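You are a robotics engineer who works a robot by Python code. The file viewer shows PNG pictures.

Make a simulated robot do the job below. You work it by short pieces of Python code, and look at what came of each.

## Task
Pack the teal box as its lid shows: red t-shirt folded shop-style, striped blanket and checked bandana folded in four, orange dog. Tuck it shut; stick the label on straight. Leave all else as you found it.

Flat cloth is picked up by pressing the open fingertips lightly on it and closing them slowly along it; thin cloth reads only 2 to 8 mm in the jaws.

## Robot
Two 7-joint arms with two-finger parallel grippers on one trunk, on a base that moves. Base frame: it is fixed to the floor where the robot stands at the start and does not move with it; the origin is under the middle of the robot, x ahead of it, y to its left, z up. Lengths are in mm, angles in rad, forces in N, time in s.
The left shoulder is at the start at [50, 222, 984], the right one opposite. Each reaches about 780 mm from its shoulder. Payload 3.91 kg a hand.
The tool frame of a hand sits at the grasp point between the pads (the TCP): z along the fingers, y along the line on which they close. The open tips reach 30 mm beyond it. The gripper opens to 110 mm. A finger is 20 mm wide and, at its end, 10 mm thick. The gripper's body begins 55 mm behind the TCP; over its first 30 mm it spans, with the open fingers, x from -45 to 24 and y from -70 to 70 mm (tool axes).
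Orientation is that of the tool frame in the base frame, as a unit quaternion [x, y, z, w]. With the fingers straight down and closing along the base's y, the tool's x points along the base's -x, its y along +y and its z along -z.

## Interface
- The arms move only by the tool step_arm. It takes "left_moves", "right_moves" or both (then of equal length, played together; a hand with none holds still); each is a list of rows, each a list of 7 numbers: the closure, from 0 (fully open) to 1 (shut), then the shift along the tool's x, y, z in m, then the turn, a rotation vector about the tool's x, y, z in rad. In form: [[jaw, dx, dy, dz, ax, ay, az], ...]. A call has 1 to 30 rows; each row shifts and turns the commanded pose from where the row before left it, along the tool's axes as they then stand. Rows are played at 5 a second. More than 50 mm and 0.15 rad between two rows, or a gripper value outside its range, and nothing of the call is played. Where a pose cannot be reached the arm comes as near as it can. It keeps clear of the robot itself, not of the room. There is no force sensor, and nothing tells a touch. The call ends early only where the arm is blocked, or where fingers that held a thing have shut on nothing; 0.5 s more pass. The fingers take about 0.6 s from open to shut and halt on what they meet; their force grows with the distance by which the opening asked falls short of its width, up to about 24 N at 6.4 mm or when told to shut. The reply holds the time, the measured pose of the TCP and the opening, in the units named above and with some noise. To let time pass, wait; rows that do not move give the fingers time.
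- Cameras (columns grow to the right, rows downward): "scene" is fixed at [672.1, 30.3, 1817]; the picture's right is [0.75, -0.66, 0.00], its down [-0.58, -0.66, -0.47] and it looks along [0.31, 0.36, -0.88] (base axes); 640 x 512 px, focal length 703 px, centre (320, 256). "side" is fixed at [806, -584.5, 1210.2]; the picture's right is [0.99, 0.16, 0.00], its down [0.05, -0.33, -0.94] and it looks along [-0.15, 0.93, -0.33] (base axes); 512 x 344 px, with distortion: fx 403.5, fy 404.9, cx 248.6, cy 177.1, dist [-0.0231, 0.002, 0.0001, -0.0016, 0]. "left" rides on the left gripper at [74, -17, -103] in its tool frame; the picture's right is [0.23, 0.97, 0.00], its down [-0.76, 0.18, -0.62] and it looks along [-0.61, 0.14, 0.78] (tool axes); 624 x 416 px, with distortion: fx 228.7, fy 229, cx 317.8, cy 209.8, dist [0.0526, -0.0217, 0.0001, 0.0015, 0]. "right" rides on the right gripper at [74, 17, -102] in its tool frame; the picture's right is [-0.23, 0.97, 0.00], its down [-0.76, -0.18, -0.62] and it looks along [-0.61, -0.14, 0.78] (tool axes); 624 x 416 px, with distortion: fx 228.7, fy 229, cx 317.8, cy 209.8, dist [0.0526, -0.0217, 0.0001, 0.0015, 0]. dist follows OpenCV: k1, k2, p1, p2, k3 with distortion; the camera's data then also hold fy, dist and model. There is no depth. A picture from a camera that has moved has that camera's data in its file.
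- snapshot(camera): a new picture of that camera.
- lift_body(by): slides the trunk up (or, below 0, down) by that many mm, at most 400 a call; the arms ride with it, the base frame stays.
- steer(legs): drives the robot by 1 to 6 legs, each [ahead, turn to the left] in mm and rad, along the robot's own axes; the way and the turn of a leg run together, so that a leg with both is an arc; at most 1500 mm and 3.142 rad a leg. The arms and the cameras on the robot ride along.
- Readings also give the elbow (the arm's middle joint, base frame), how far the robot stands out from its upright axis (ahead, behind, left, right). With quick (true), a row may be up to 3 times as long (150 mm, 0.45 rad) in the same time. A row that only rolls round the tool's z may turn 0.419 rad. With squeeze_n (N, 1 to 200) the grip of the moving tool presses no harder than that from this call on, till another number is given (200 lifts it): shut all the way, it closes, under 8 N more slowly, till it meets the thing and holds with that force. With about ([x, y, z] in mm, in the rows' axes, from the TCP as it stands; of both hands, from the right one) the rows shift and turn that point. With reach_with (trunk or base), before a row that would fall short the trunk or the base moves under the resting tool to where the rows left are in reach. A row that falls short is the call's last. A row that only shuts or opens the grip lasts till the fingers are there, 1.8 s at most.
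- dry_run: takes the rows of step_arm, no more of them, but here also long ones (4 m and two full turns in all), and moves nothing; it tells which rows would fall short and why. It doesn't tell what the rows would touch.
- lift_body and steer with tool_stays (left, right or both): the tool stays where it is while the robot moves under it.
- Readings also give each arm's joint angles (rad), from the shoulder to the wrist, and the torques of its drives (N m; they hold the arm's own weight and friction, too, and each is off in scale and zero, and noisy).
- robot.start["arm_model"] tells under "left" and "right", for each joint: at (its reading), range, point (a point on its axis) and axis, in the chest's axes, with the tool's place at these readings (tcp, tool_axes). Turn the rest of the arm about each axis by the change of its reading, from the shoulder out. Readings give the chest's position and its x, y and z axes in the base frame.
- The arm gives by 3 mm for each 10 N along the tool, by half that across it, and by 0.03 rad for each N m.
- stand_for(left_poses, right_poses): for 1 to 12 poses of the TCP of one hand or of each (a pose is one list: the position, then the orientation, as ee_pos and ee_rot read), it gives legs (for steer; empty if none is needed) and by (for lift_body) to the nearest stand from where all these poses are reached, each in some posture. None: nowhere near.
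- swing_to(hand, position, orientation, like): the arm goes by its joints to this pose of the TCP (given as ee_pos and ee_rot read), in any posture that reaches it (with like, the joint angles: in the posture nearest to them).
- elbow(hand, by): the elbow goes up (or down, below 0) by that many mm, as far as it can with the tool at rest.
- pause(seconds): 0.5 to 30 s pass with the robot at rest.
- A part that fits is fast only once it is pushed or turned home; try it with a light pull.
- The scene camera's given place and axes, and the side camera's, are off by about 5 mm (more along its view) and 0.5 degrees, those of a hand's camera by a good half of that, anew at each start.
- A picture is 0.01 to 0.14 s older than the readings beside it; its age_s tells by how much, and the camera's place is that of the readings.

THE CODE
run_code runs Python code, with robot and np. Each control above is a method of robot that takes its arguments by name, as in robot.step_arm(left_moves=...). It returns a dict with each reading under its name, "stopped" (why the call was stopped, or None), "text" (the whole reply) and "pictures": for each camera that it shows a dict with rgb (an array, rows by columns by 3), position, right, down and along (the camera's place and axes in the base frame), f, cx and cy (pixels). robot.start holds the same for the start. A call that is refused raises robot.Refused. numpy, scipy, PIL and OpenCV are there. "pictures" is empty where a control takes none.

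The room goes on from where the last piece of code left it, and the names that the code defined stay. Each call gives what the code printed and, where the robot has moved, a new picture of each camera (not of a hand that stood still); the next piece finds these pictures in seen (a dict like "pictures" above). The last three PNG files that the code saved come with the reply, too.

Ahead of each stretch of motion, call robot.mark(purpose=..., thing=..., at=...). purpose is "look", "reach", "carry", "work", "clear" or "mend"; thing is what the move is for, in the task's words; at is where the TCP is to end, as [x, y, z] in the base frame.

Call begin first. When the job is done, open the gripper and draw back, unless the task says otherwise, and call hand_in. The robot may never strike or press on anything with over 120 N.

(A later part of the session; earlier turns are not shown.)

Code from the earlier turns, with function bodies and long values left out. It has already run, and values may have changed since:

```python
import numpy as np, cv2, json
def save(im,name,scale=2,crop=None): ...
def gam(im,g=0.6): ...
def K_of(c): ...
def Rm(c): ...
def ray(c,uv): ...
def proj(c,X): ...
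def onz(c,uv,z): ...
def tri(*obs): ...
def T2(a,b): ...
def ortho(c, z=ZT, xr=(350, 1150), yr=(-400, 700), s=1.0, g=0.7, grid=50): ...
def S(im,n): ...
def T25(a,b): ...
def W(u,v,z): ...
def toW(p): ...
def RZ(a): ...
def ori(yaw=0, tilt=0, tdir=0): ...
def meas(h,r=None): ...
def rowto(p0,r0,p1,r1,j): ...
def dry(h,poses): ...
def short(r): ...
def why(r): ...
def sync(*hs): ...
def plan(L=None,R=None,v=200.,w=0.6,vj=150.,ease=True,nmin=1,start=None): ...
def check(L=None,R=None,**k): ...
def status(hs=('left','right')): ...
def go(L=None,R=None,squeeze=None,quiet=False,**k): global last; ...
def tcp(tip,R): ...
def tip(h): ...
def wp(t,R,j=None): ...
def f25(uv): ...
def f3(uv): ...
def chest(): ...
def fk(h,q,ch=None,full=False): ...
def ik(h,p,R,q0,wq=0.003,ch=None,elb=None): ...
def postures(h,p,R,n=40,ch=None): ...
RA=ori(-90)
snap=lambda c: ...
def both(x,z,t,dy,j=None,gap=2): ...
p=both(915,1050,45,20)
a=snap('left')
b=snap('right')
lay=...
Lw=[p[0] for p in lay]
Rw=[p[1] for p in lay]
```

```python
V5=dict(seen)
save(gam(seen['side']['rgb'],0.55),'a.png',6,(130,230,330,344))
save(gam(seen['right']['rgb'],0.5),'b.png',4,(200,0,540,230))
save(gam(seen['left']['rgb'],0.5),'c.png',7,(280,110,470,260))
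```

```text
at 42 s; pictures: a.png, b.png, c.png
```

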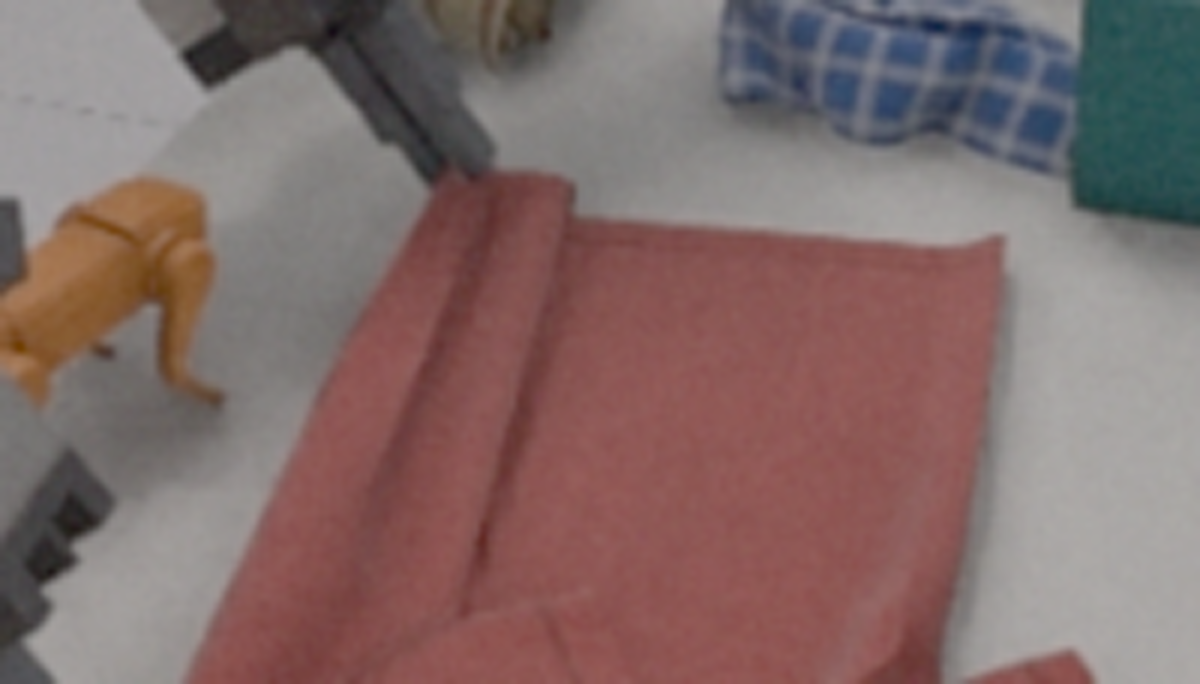

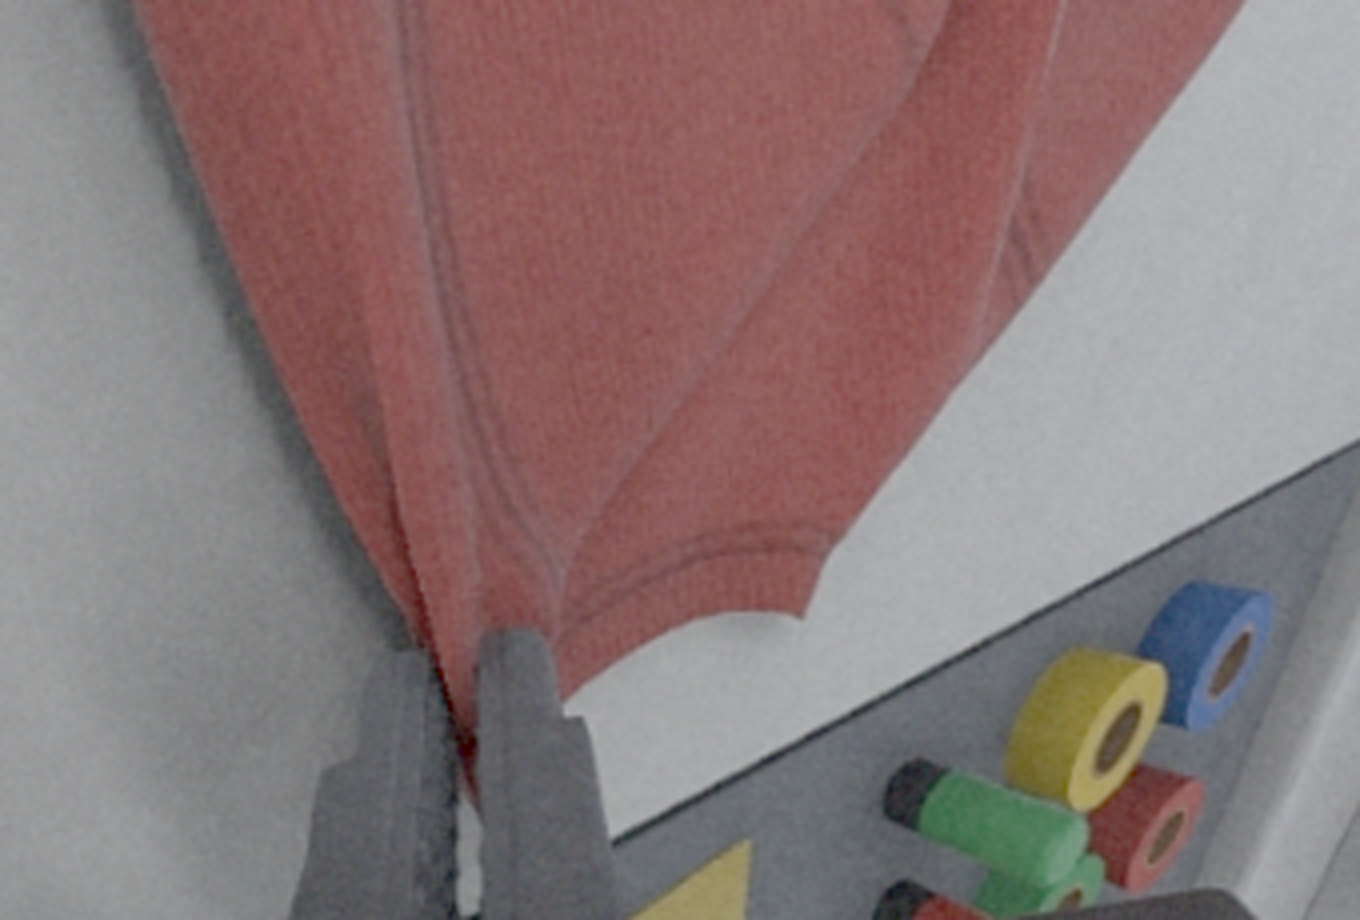

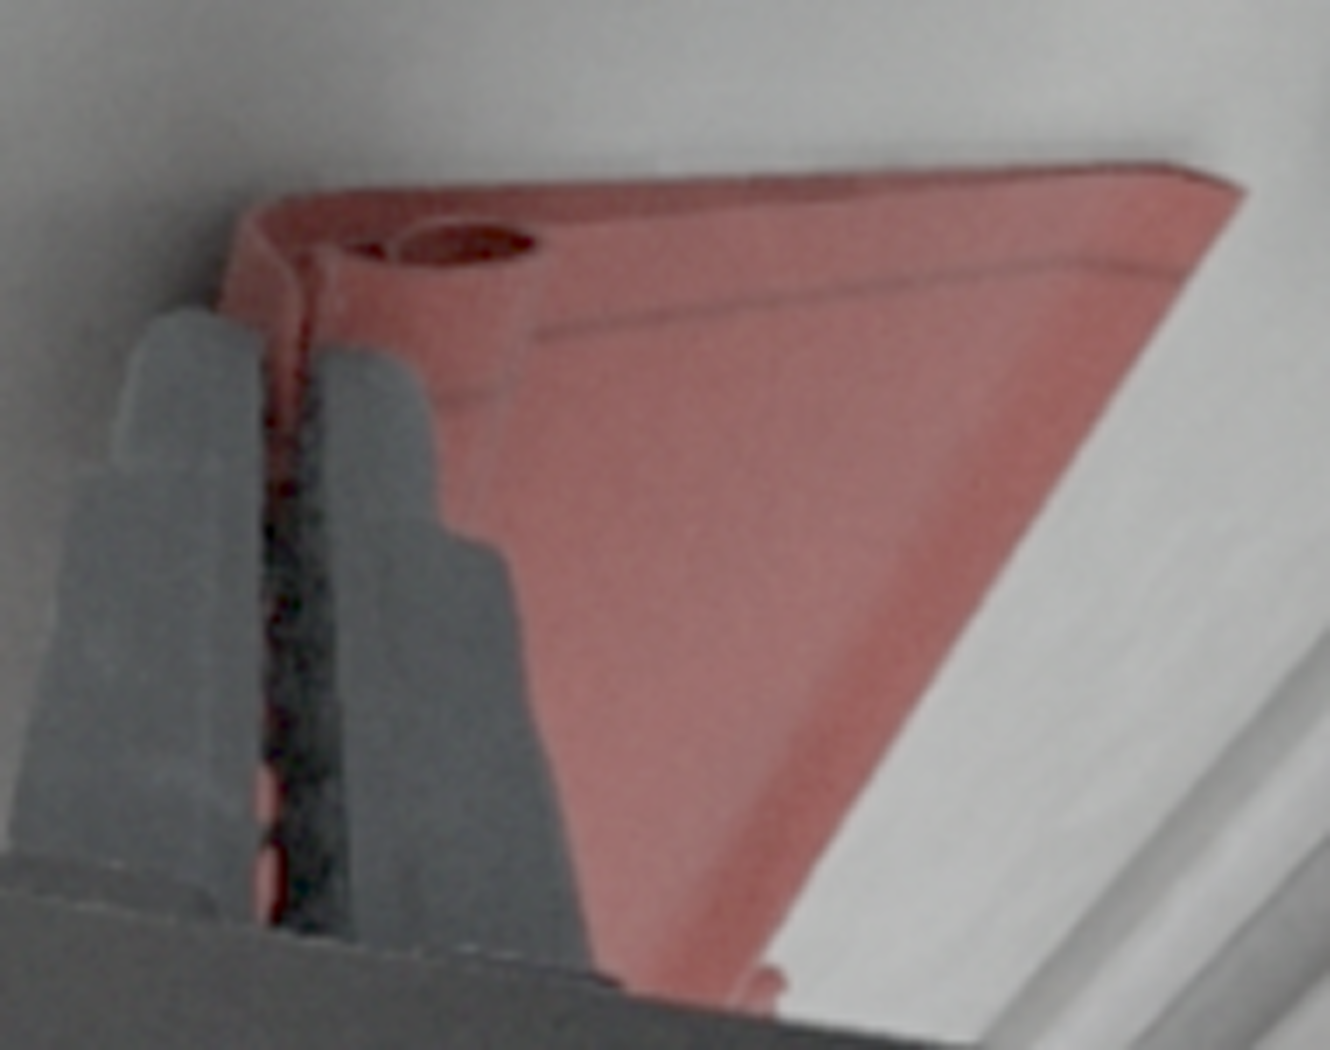

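```python
p1=both(586,734,35,20,30);p2=both(562,752,19,20,34);p3=both(590,810,5,20,44)
Lw=[p1[0],p2[0],p3[0],wp((770,190,830),RA,44)];Rw=[p1[1],p2[1],p3[1],wp((790,-60,850),RA,44)]
if check(L=Lw,R=Rw,v=[60,80,160,200],vj=80):
    robot.mark(purpose="clear",thing="red t-shirt",at=[790,-60,880])
    go(L=Lw,R=Rw,v=[60,80,160,200],vj=80)
    a=snap('left');b=snap('right');V6={'left':a,'right':b,'side':snap('side'),'scene':snap('scene')}
    S(np.hstack([ortho(a,z=716,xr=(480,980),yr=(0,300),s=2,g=0.55),ortho(b,z=716,xr=(480,980),yr=(-260,100),s=2,g=0.5)]),'a.png')
```

```text
dry 14 rows: every row is in reach
left tcp [770.1 190.3 860.1] err [0.1 0.3 0.1] rot err mrad [ 2.83  2.83 -0.  ] grip 44.8 | q [1.745, 0.265, -1.632, 1.203, 1.735, -1.623, -0.569] | tq [17.72, 0.1, 7.05, -0.55, -0.11, -0.15, -0.04] elbow [600.0, 421.0, 1033.0]
right tcp [790.3 -59.5 880.4] err [0.3 0.5 0.4] rot err mrad [-2.83  2.83  2.83] grip 45.1 | q [1.705, 0.469, -1.506, 1.101, -1.522, 1.742, -1.0] | tq [22.36, 0.37, 6.05, 0.08, -0.02, -0.15, -0.02] elbow [542.0, -196.0, 1022.0]
t 45.6 chest [243.2, 163.7, 983.8]
at 46 s; pictures: scene, right, left, side, a.png
```

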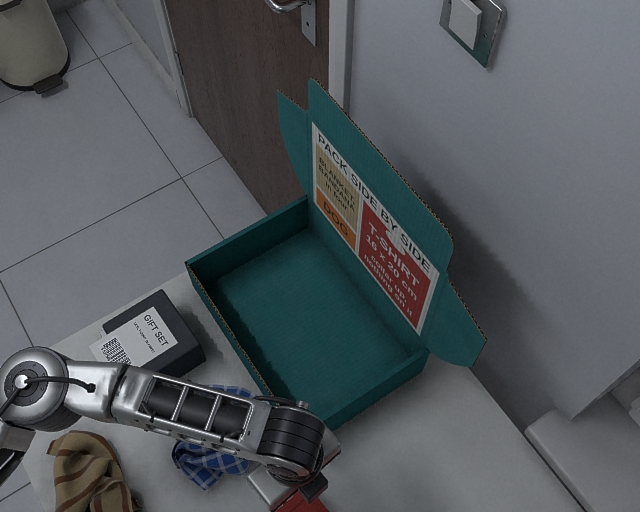

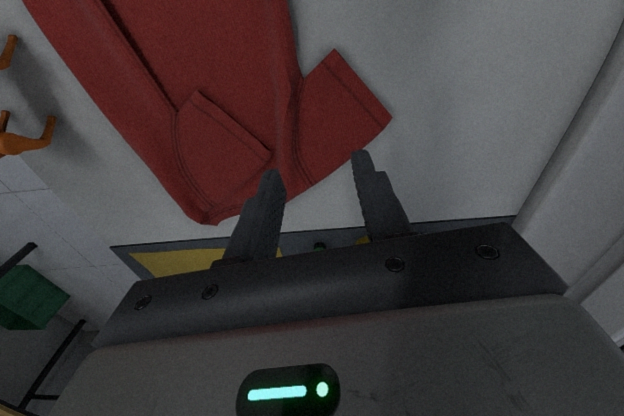

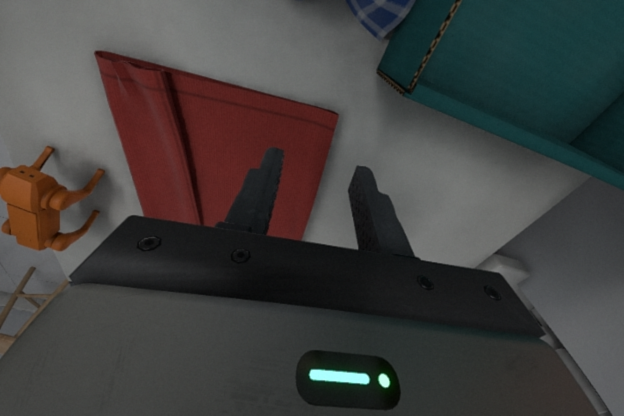

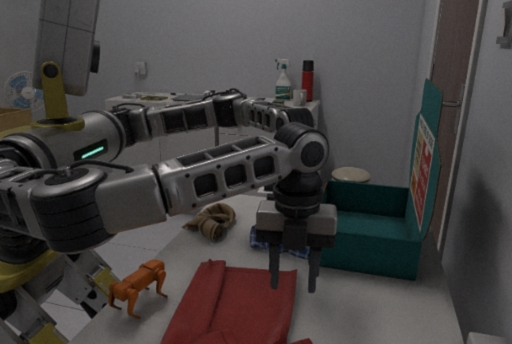

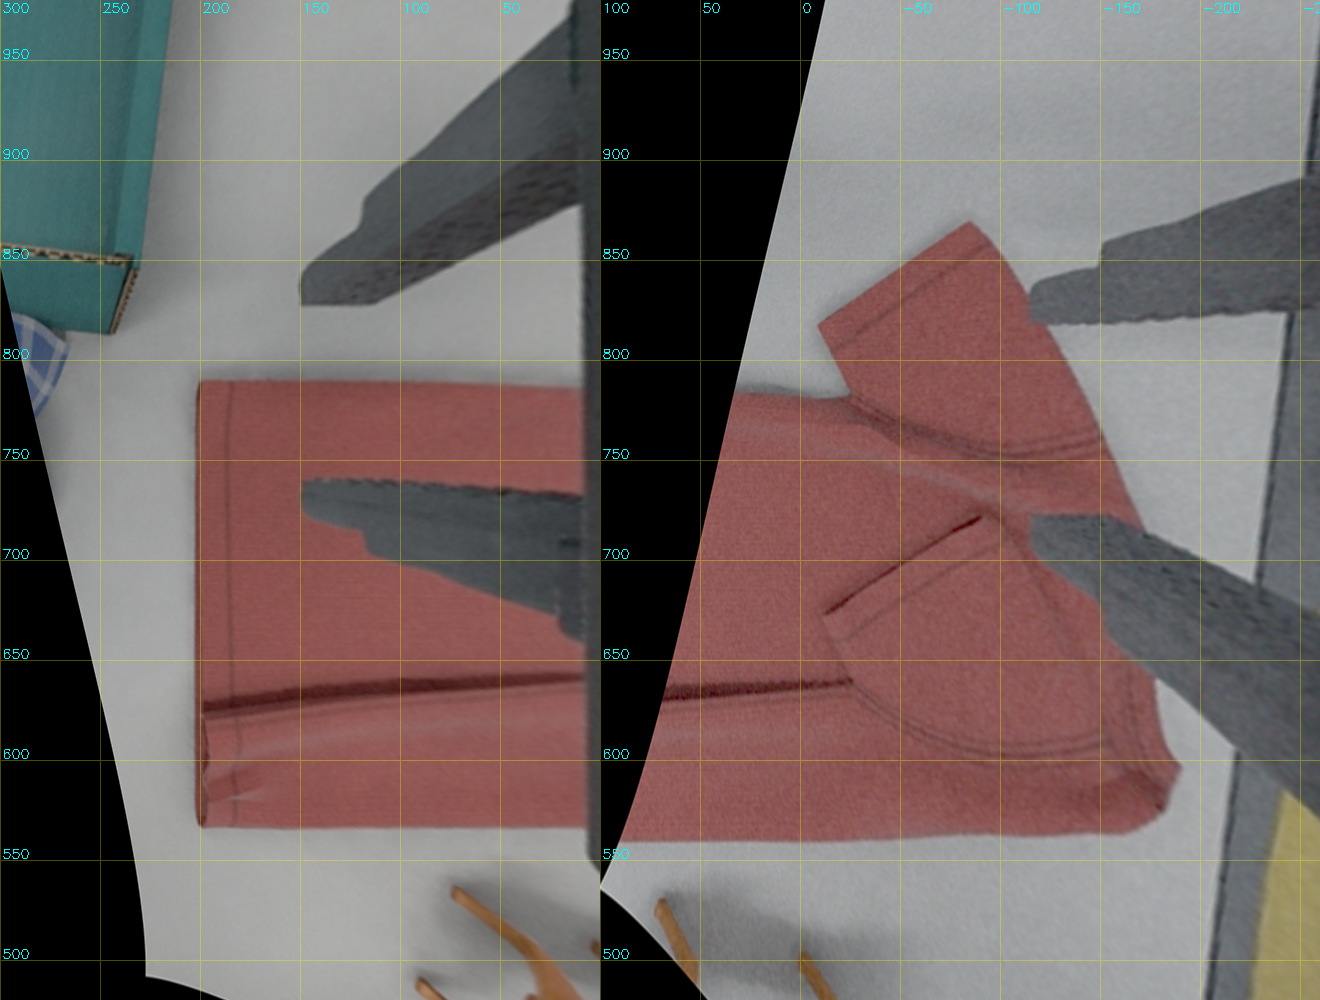

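```python
Lw=[wp((772,187,738),RA,28),wp((772,187,711),RA,28)];Rw=[wp((841,-77,738),RA,30),wp((843,-78,711),RA,30)]
if check(L=Lw,R=Rw,v=[170,50]):
    robot.mark(purpose="reach",thing="red t-shirt",at=[843,-78,742])
    go(L=Lw,R=Rw,v=[170,50])
def hands(name='a.png',g=0.5,crop=(130,40,500,260),s=3,hs=('left','right')):
    ims=[snap(h) for h in hs]; x0,y0,x1,y1=crop
    S(np.vstack([cv2.resize(gam(x['rgb'],g)[y0:y1,x0:x1],None,fx=s,fy=s,interpolation=cv2.INTER_CUBIC) for x in ims]),name); return ims
_=hands()
```

```text
dry 8 rows: every row is in reach
left tcp [772.2 187.5 742.6] err [0.2 0.5 1.6] rot err mrad [ 0.   -2.83 -0.  ] grip 27.0 | q [1.553, 0.255, -1.728, 1.201, 1.613, -1.414, -0.559] | tq [16.5, -0.23, 6.55, -0.21, 0.0, -0.23, -0.08] elbow [604.0, 418.0, 976.0]
right tcp [843.3 -77.8 742.7] err [0.3 0.2 1.7] rot err mrad [ 4.24 -1.41  2.83] grip 28.9 | q [1.477, 0.281, -1.564, 0.649, -1.607, 1.485, -1.272] | tq [21.1, -0.14, 3.1, -0.07, 0.1, -0.18, -0.15] elbow [563.0, -144.0, 957.0]
t 47.5 chest [242.9, 163.7, 984.4]
at 48 s; pictures: scene, right, left, side, a.png
```

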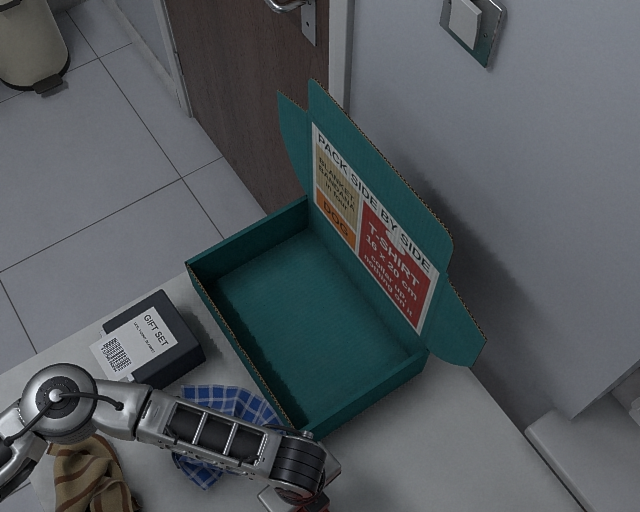

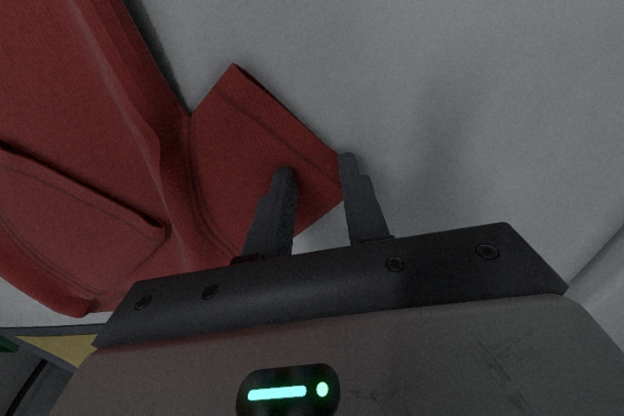

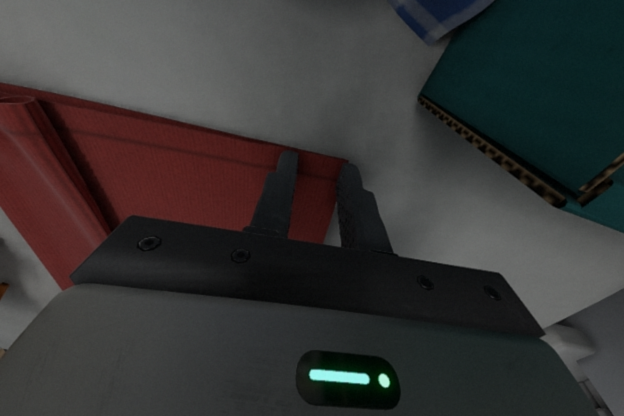

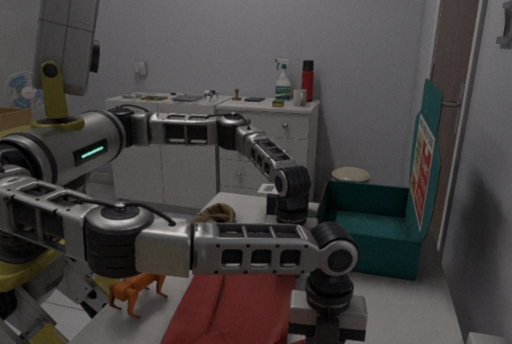

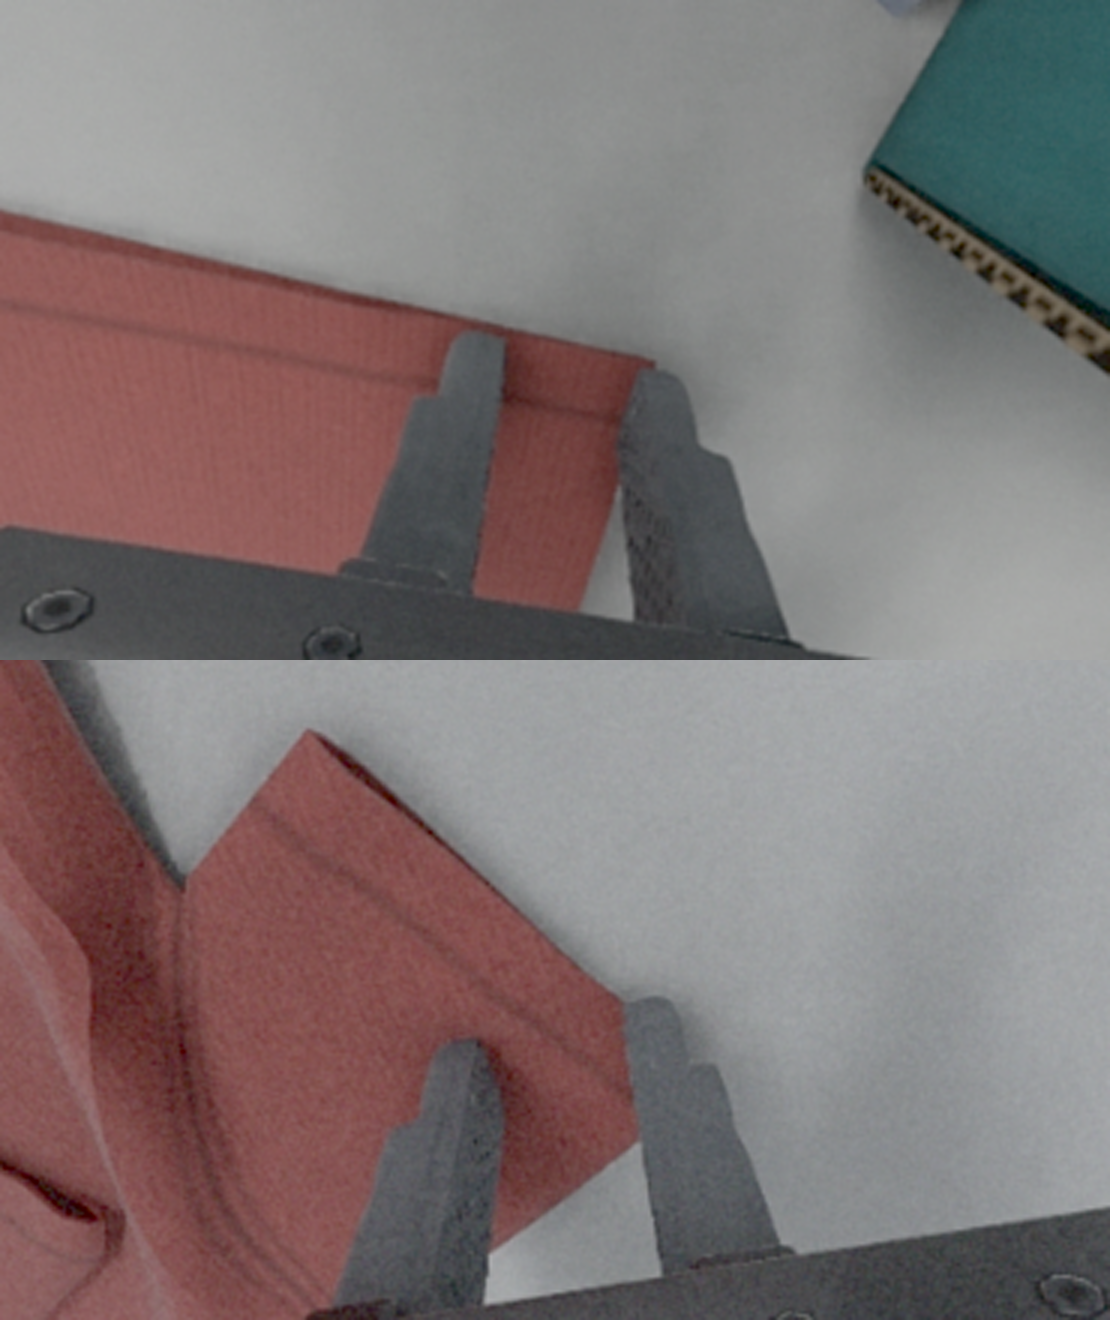

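```python
robot.mark(purpose="work",thing="red t-shirt",at=[843,-78,742])
go(L=[wp((763,187,711),RA,0)],R=[wp((843,-78,711),RA,0)],vj=30,ease=False)
_=hands()
```

```text
left tcp [763.2 186.9 742.5] err [ 0.2 -0.1  1.5] rot err mrad [ 0.   -5.66 -2.83] grip 0.0 | q [1.557, 0.272, -1.73, 1.257, 1.602, -1.41, -0.524] | tq [15.53, 0.31, 6.01, 0.18, 0.07, -0.25, -0.06] elbow [603.0, 424.0, 977.0]
right tcp [843.7 -77.2 742.7] err [0.7 0.8 1.7] rot err mrad [ 0.   -5.66  2.83] grip 3.2 | q [1.477, 0.281, -1.566, 0.651, -1.609, 1.484, -1.271] | tq [21.32, 0.37, 3.21, -0.01, 0.08, -0.1, -0.09] elbow [563.0, -144.0, 957.0]
t 48.8 chest [242.8, 163.8, 984.3]
at 49 s; pictures: scene, right, left, side, a.png
```

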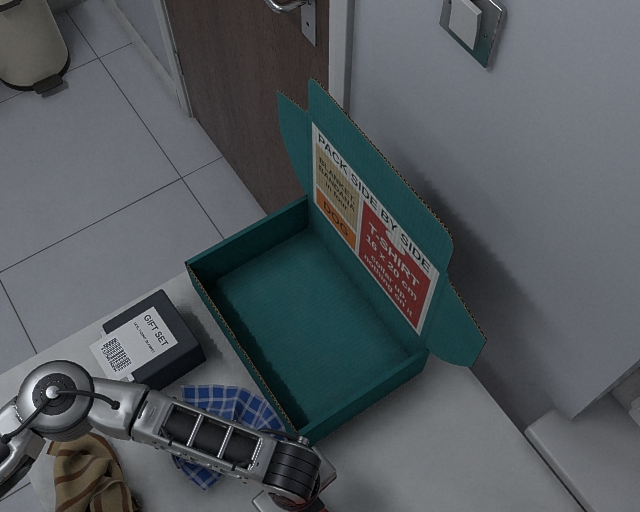

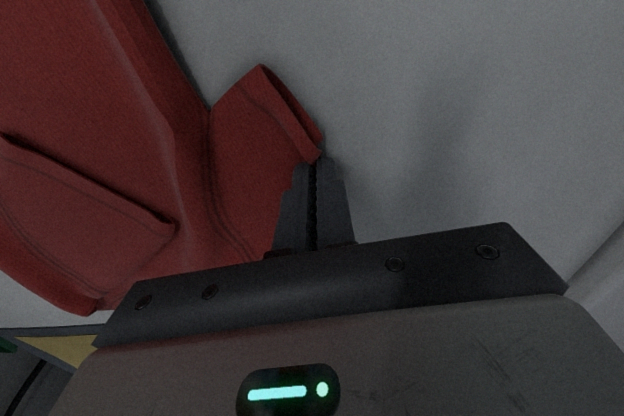

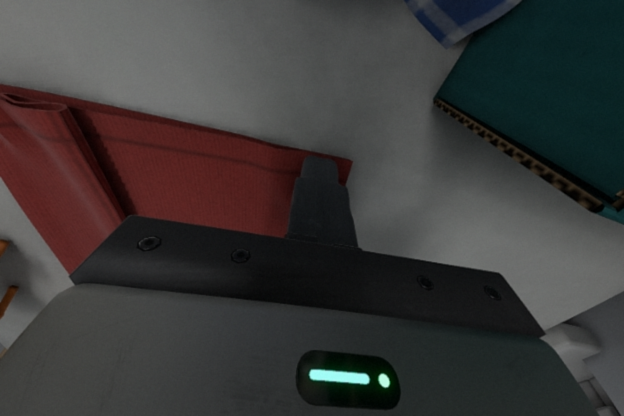

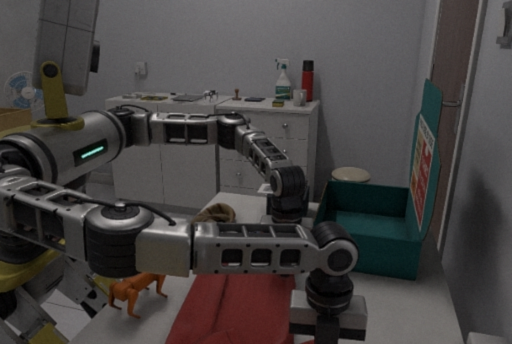

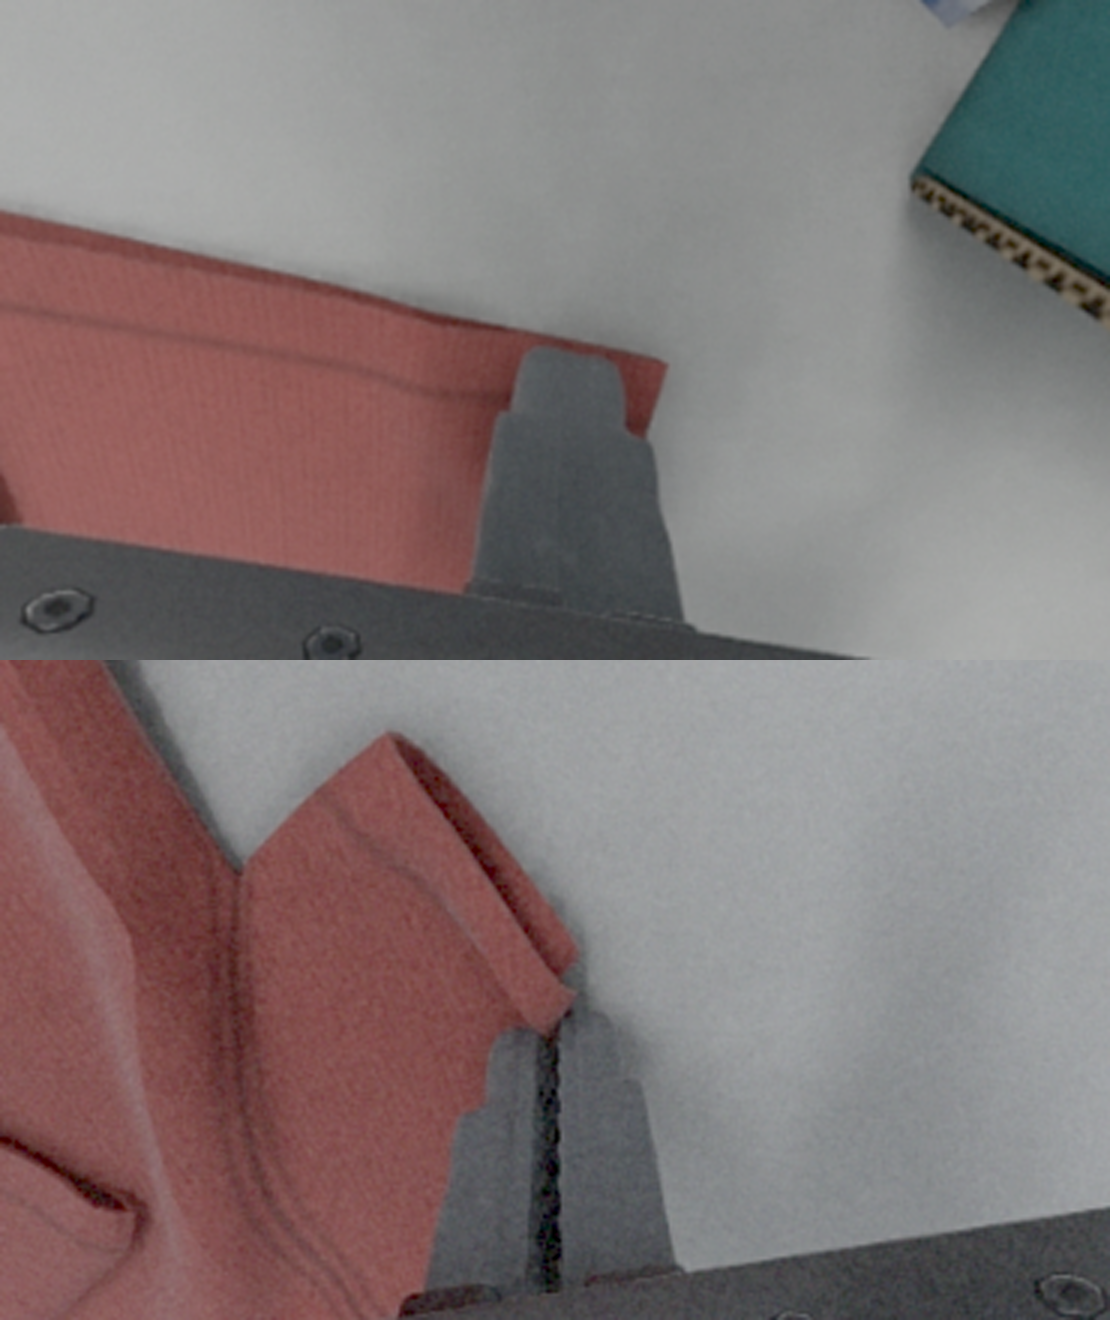

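```python
c=seen['left']; print(onz(c,(352,161),714),onz(c,(20,90),714))
robot.mark(purpose="mend",thing="red t-shirt",at=[756,187,742])
go(L=[wp((761,187,724),RA,0),wp((756,186,724),RA,43),wp((756,186,710.3),RA,43)],v=60,vj=110)
_=hands(hs=('left',))
```

```text
[782.71 201.84 714.  ] [605.66 201.42 714.  ]
left tcp [756.1 186.4 742.6] err [0.1 0.4 2.3] rot err mrad [-0.    2.83 -2.83] grip 41.3 | q [1.552, 0.284, -1.721, 1.288, 1.599, -1.417, -0.504] | tq [14.9, 0.21, 6.25, -0.08, -0.13, -0.09, -0.08] elbow [603.0, 427.0, 976.0]
t 50.3 chest [242.8, 163.8, 984.4]
at 50 s; pictures: scene, left, side, a.png
```

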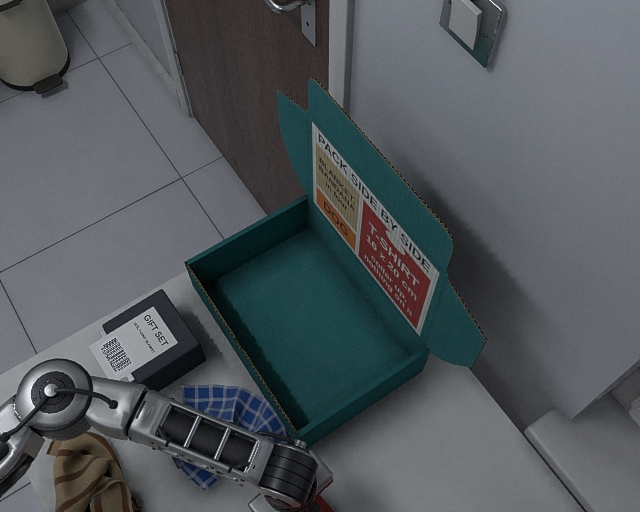

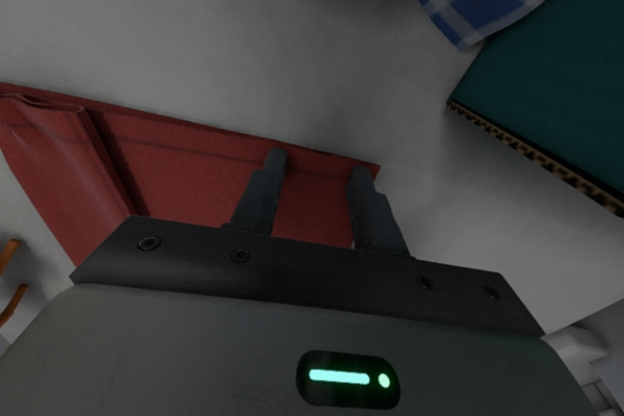

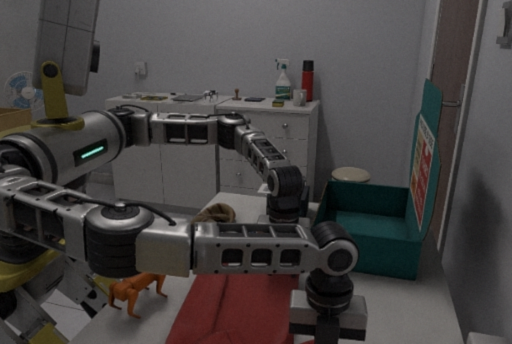

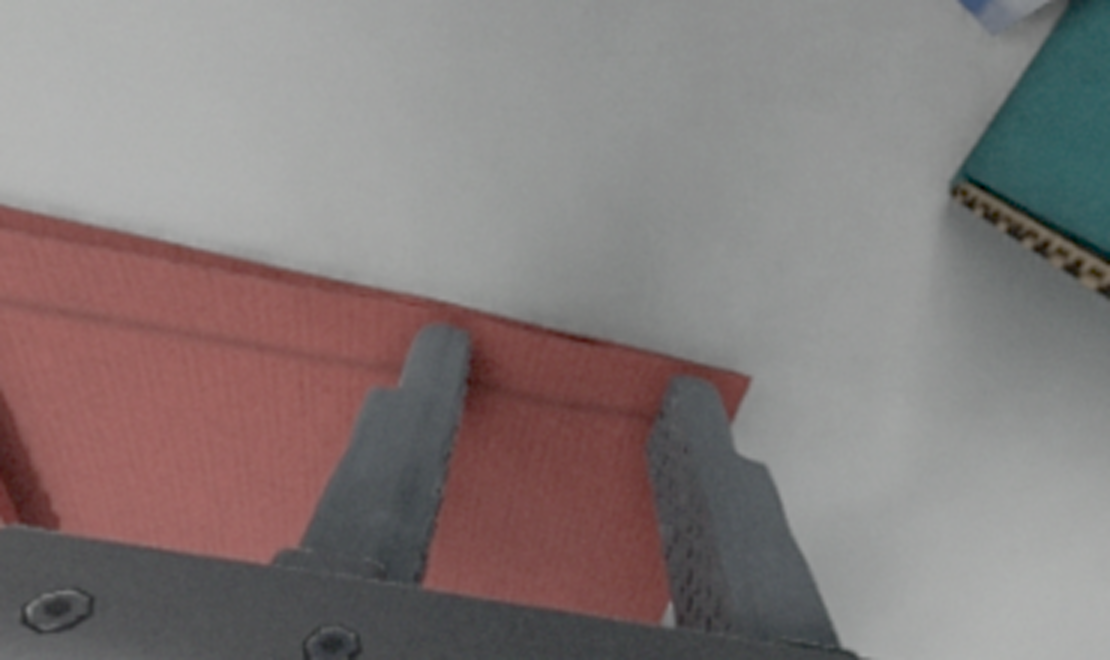

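```python
go(L=[wp((759,186,719),RA,43),wp((762.5,186,716),RA,43),wp((762.5,186,710.3),RA,43)],v=35,ease=False,quiet=True)
go(L=[wp((756,186,710.3),RA,0)],vj=32,ease=False)
_=hands(hs=('left',))
```

```text
left tcp [757.  186.  742.8] err [1.  0.  2.5] rot err mrad [-5.66 -2.83 -0.  ] grip 3.5 | q [1.566, 0.284, -1.738, 1.292, 1.611, -1.401, -0.499] | tq [14.34, 0.07, 5.5, 0.1, 0.07, -0.32, -0.08] elbow [603.0, 427.0, 979.0]
t 58.8 chest [242.8, 163.8, 983.5]
at 59 s; pictures: scene, left, side, a.png
```

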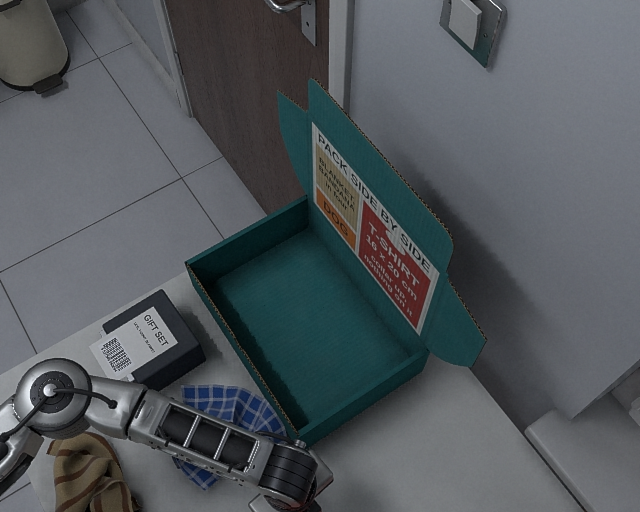

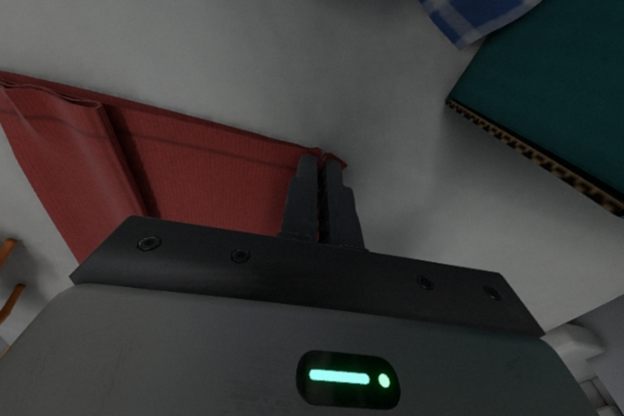

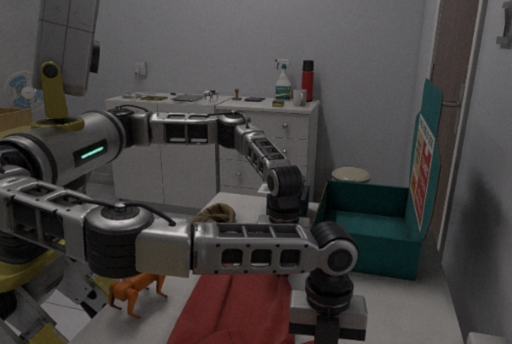

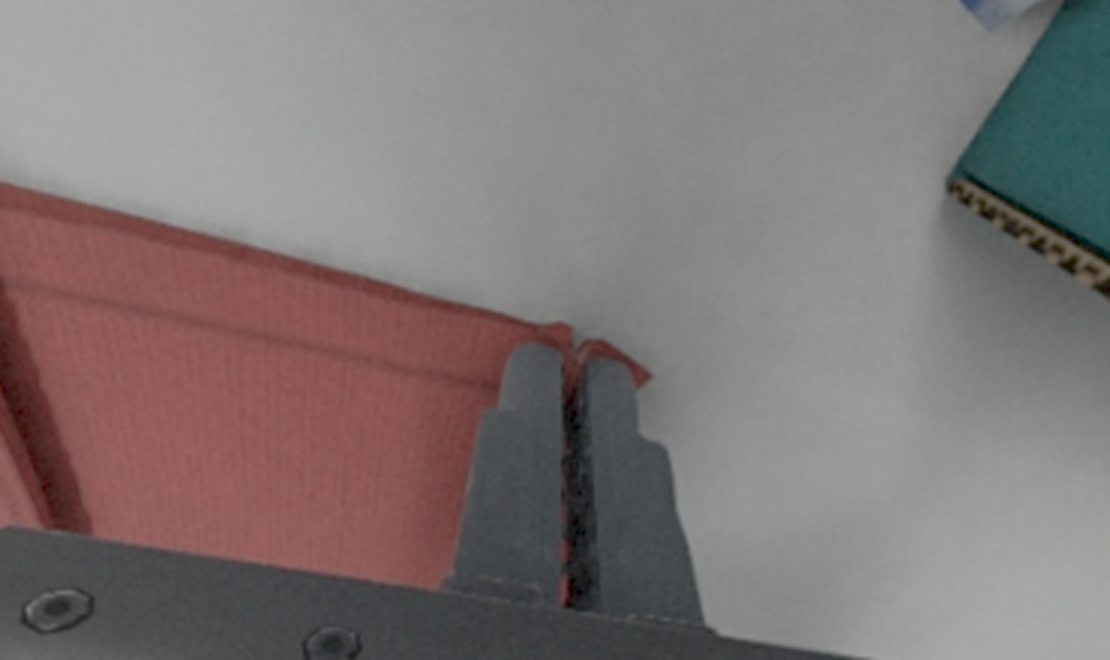

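```python
a=snap('left');b=snap('right');c=snap('side')
S(np.hstack([ortho(a,z=717,xr=(500,900),yr=(50,260),s=2,g=0.55),ortho(c,z=717,xr=(500,900),yr=(-80,240),s=2,g=0.55),ortho(b,z=717,xr=(500,900),yr=(-220,20),s=2,g=0.5)]),'a.png')
```

```text
at 59 s; pictures: a.png
```

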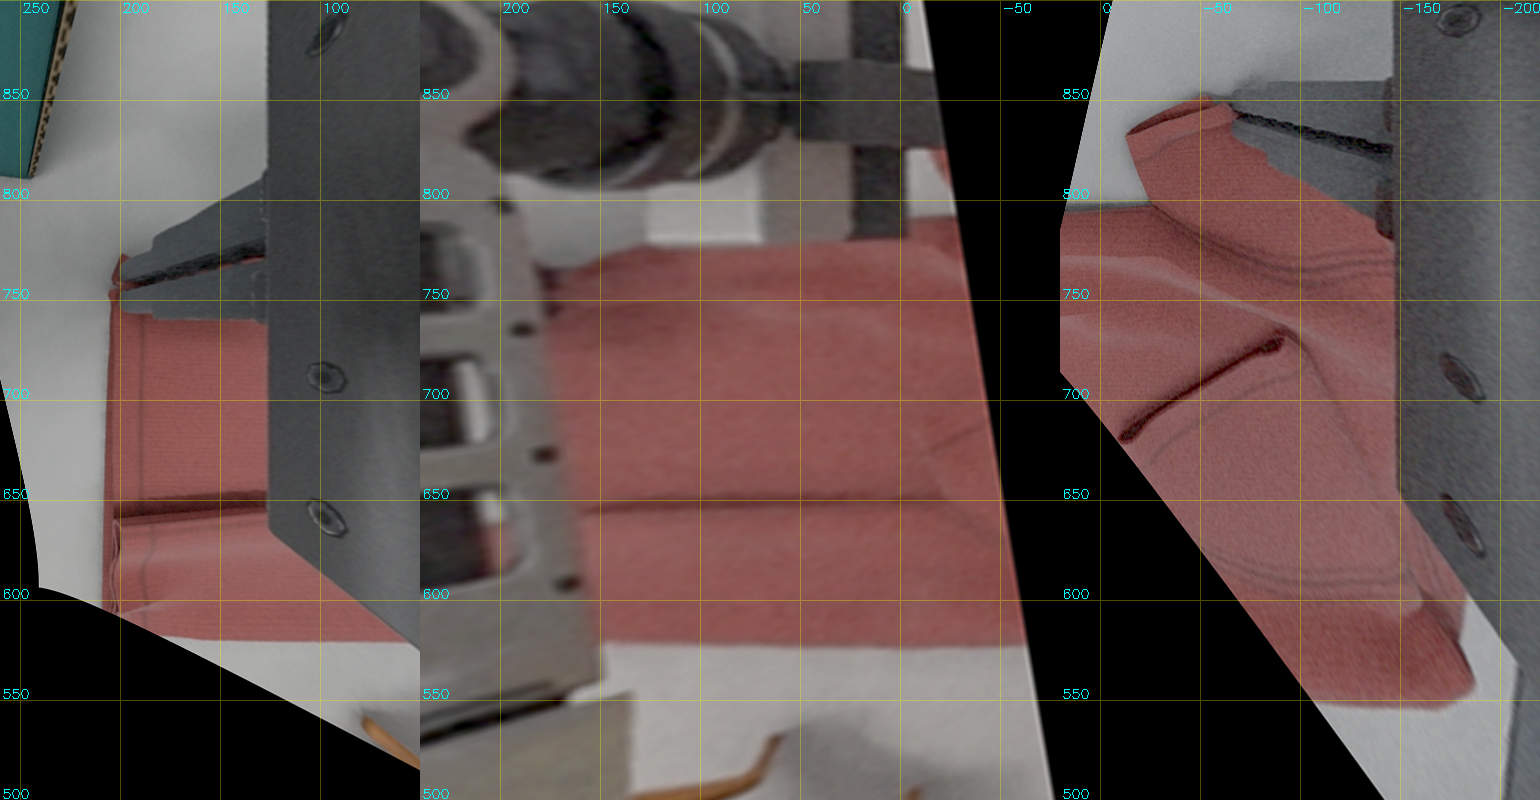

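```python
def T(t): return ori(-90,t,0)
Lw=[wp((754,186,728),T(10)),wp((747,186,740),T(24)),wp((737,186,741),T(38)),wp((728,186,735),T(48))]
Rw=[wp((826,-78,768),T(8)),wp((772,-78,806),T(20)),wp((702,-78,796),T(31)),wp((637,-78,740),T(37))]
if check(L=Lw,R=Rw,v=130):
    robot.mark(purpose="work",thing="red t-shirt",at=[619,-78,764])
    go(L=Lw,R=Rw,v=130)
    _=hands(crop=(130,0,560,260),s=2.6)
```

```text
dry 13 rows: every row is in reach
left tcp [706.5 186.1 755.3] err [0.79 0.1  0.23] rot err mrad [ 4.89  1.6  -4.02] grip 3.2 | q [1.634, 0.36, -1.998, 2.046, 0.611, -1.454, 0.41] | tq [13.49, -0.49, 7.36, -0.12, -0.51, -0.4, -0.1] elbow [598.0, 450.0, 994.0]
right tcp [619.3 -77.6 763.7] err [ 0.35  0.4  -0.26] rot err mrad [ 2.24 -3.54 -2.23] grip 2.7 | q [1.356, 1.187, -1.658, 2.447, -2.48, 1.26, -0.215] | tq [12.0, 1.19, 5.46, 1.32, -0.41, -0.21, -0.15] elbow [386.0, -338.0, 955.0]
t 61.9 chest [243.2, 163.7, 984.0]
at 63 s; pictures: scene, right, left, side, a.png
```

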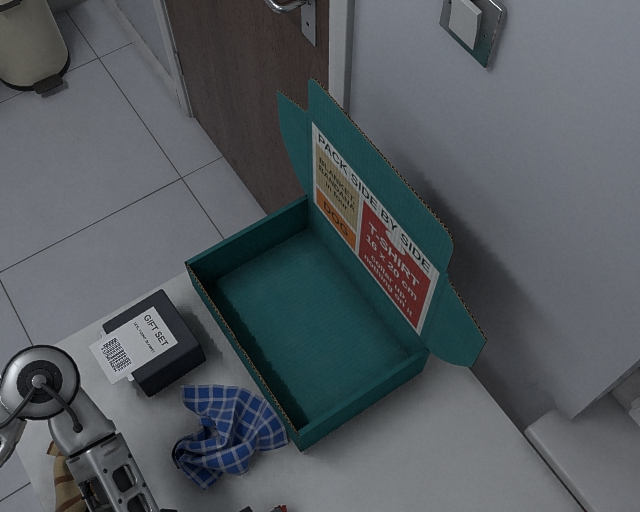

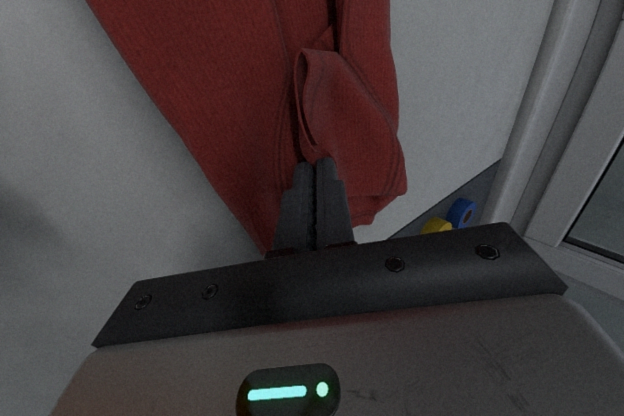

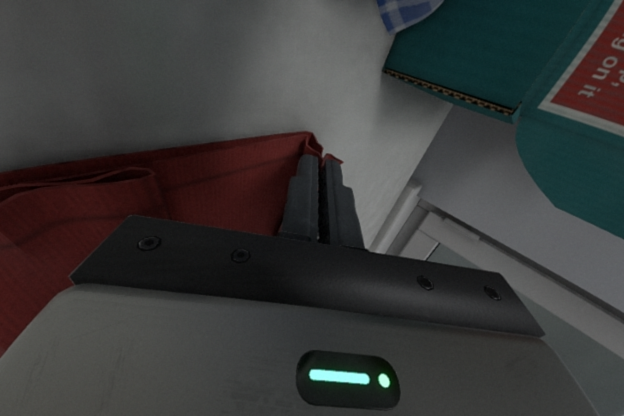

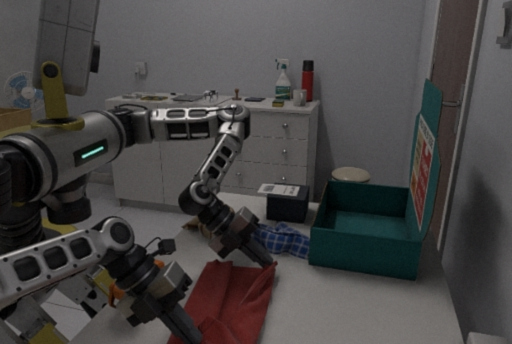

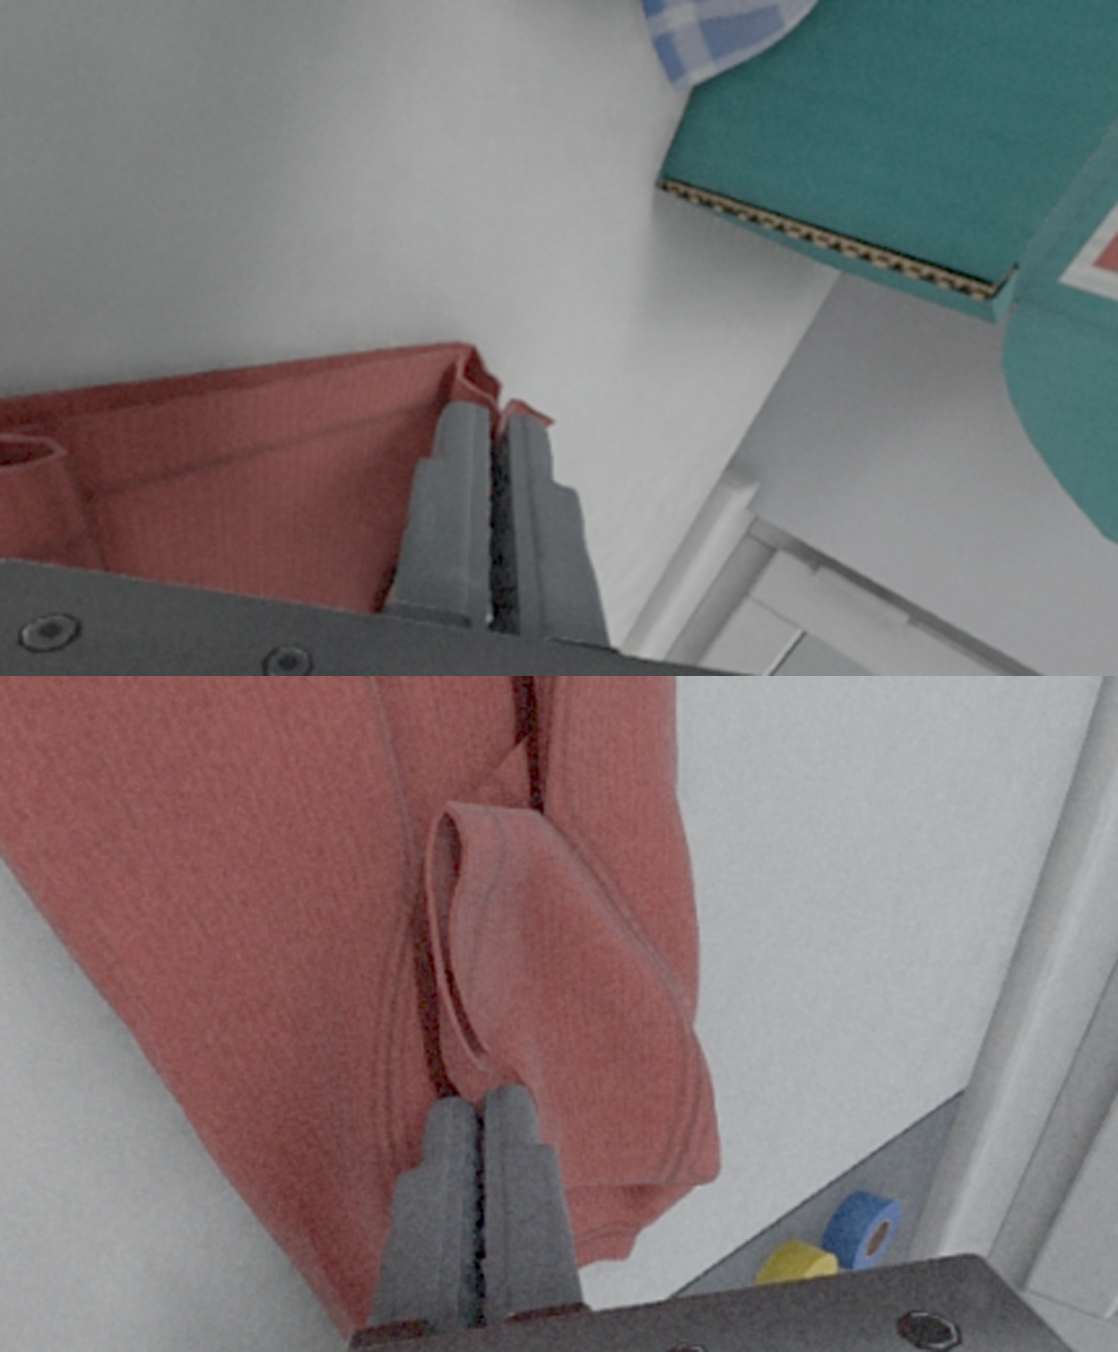

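```python
a=snap('left');b=snap('right');c=snap('side')
S(np.hstack([ortho(a,z=715,xr=(500,820),yr=(50,260),s=2.3,g=0.55),ortho(c,z=718,xr=(500,820),yr=(-60,240),s=2.3,g=0.55),ortho(b,z=720,xr=(500,820),yr=(-220,40),s=2.3,g=0.5)]),'a.png')
save(gam(c['rgb'],0.55),'b.png',7,(150,230,310,344))
```

```text
at 66 s; pictures: a.png, b.png
```

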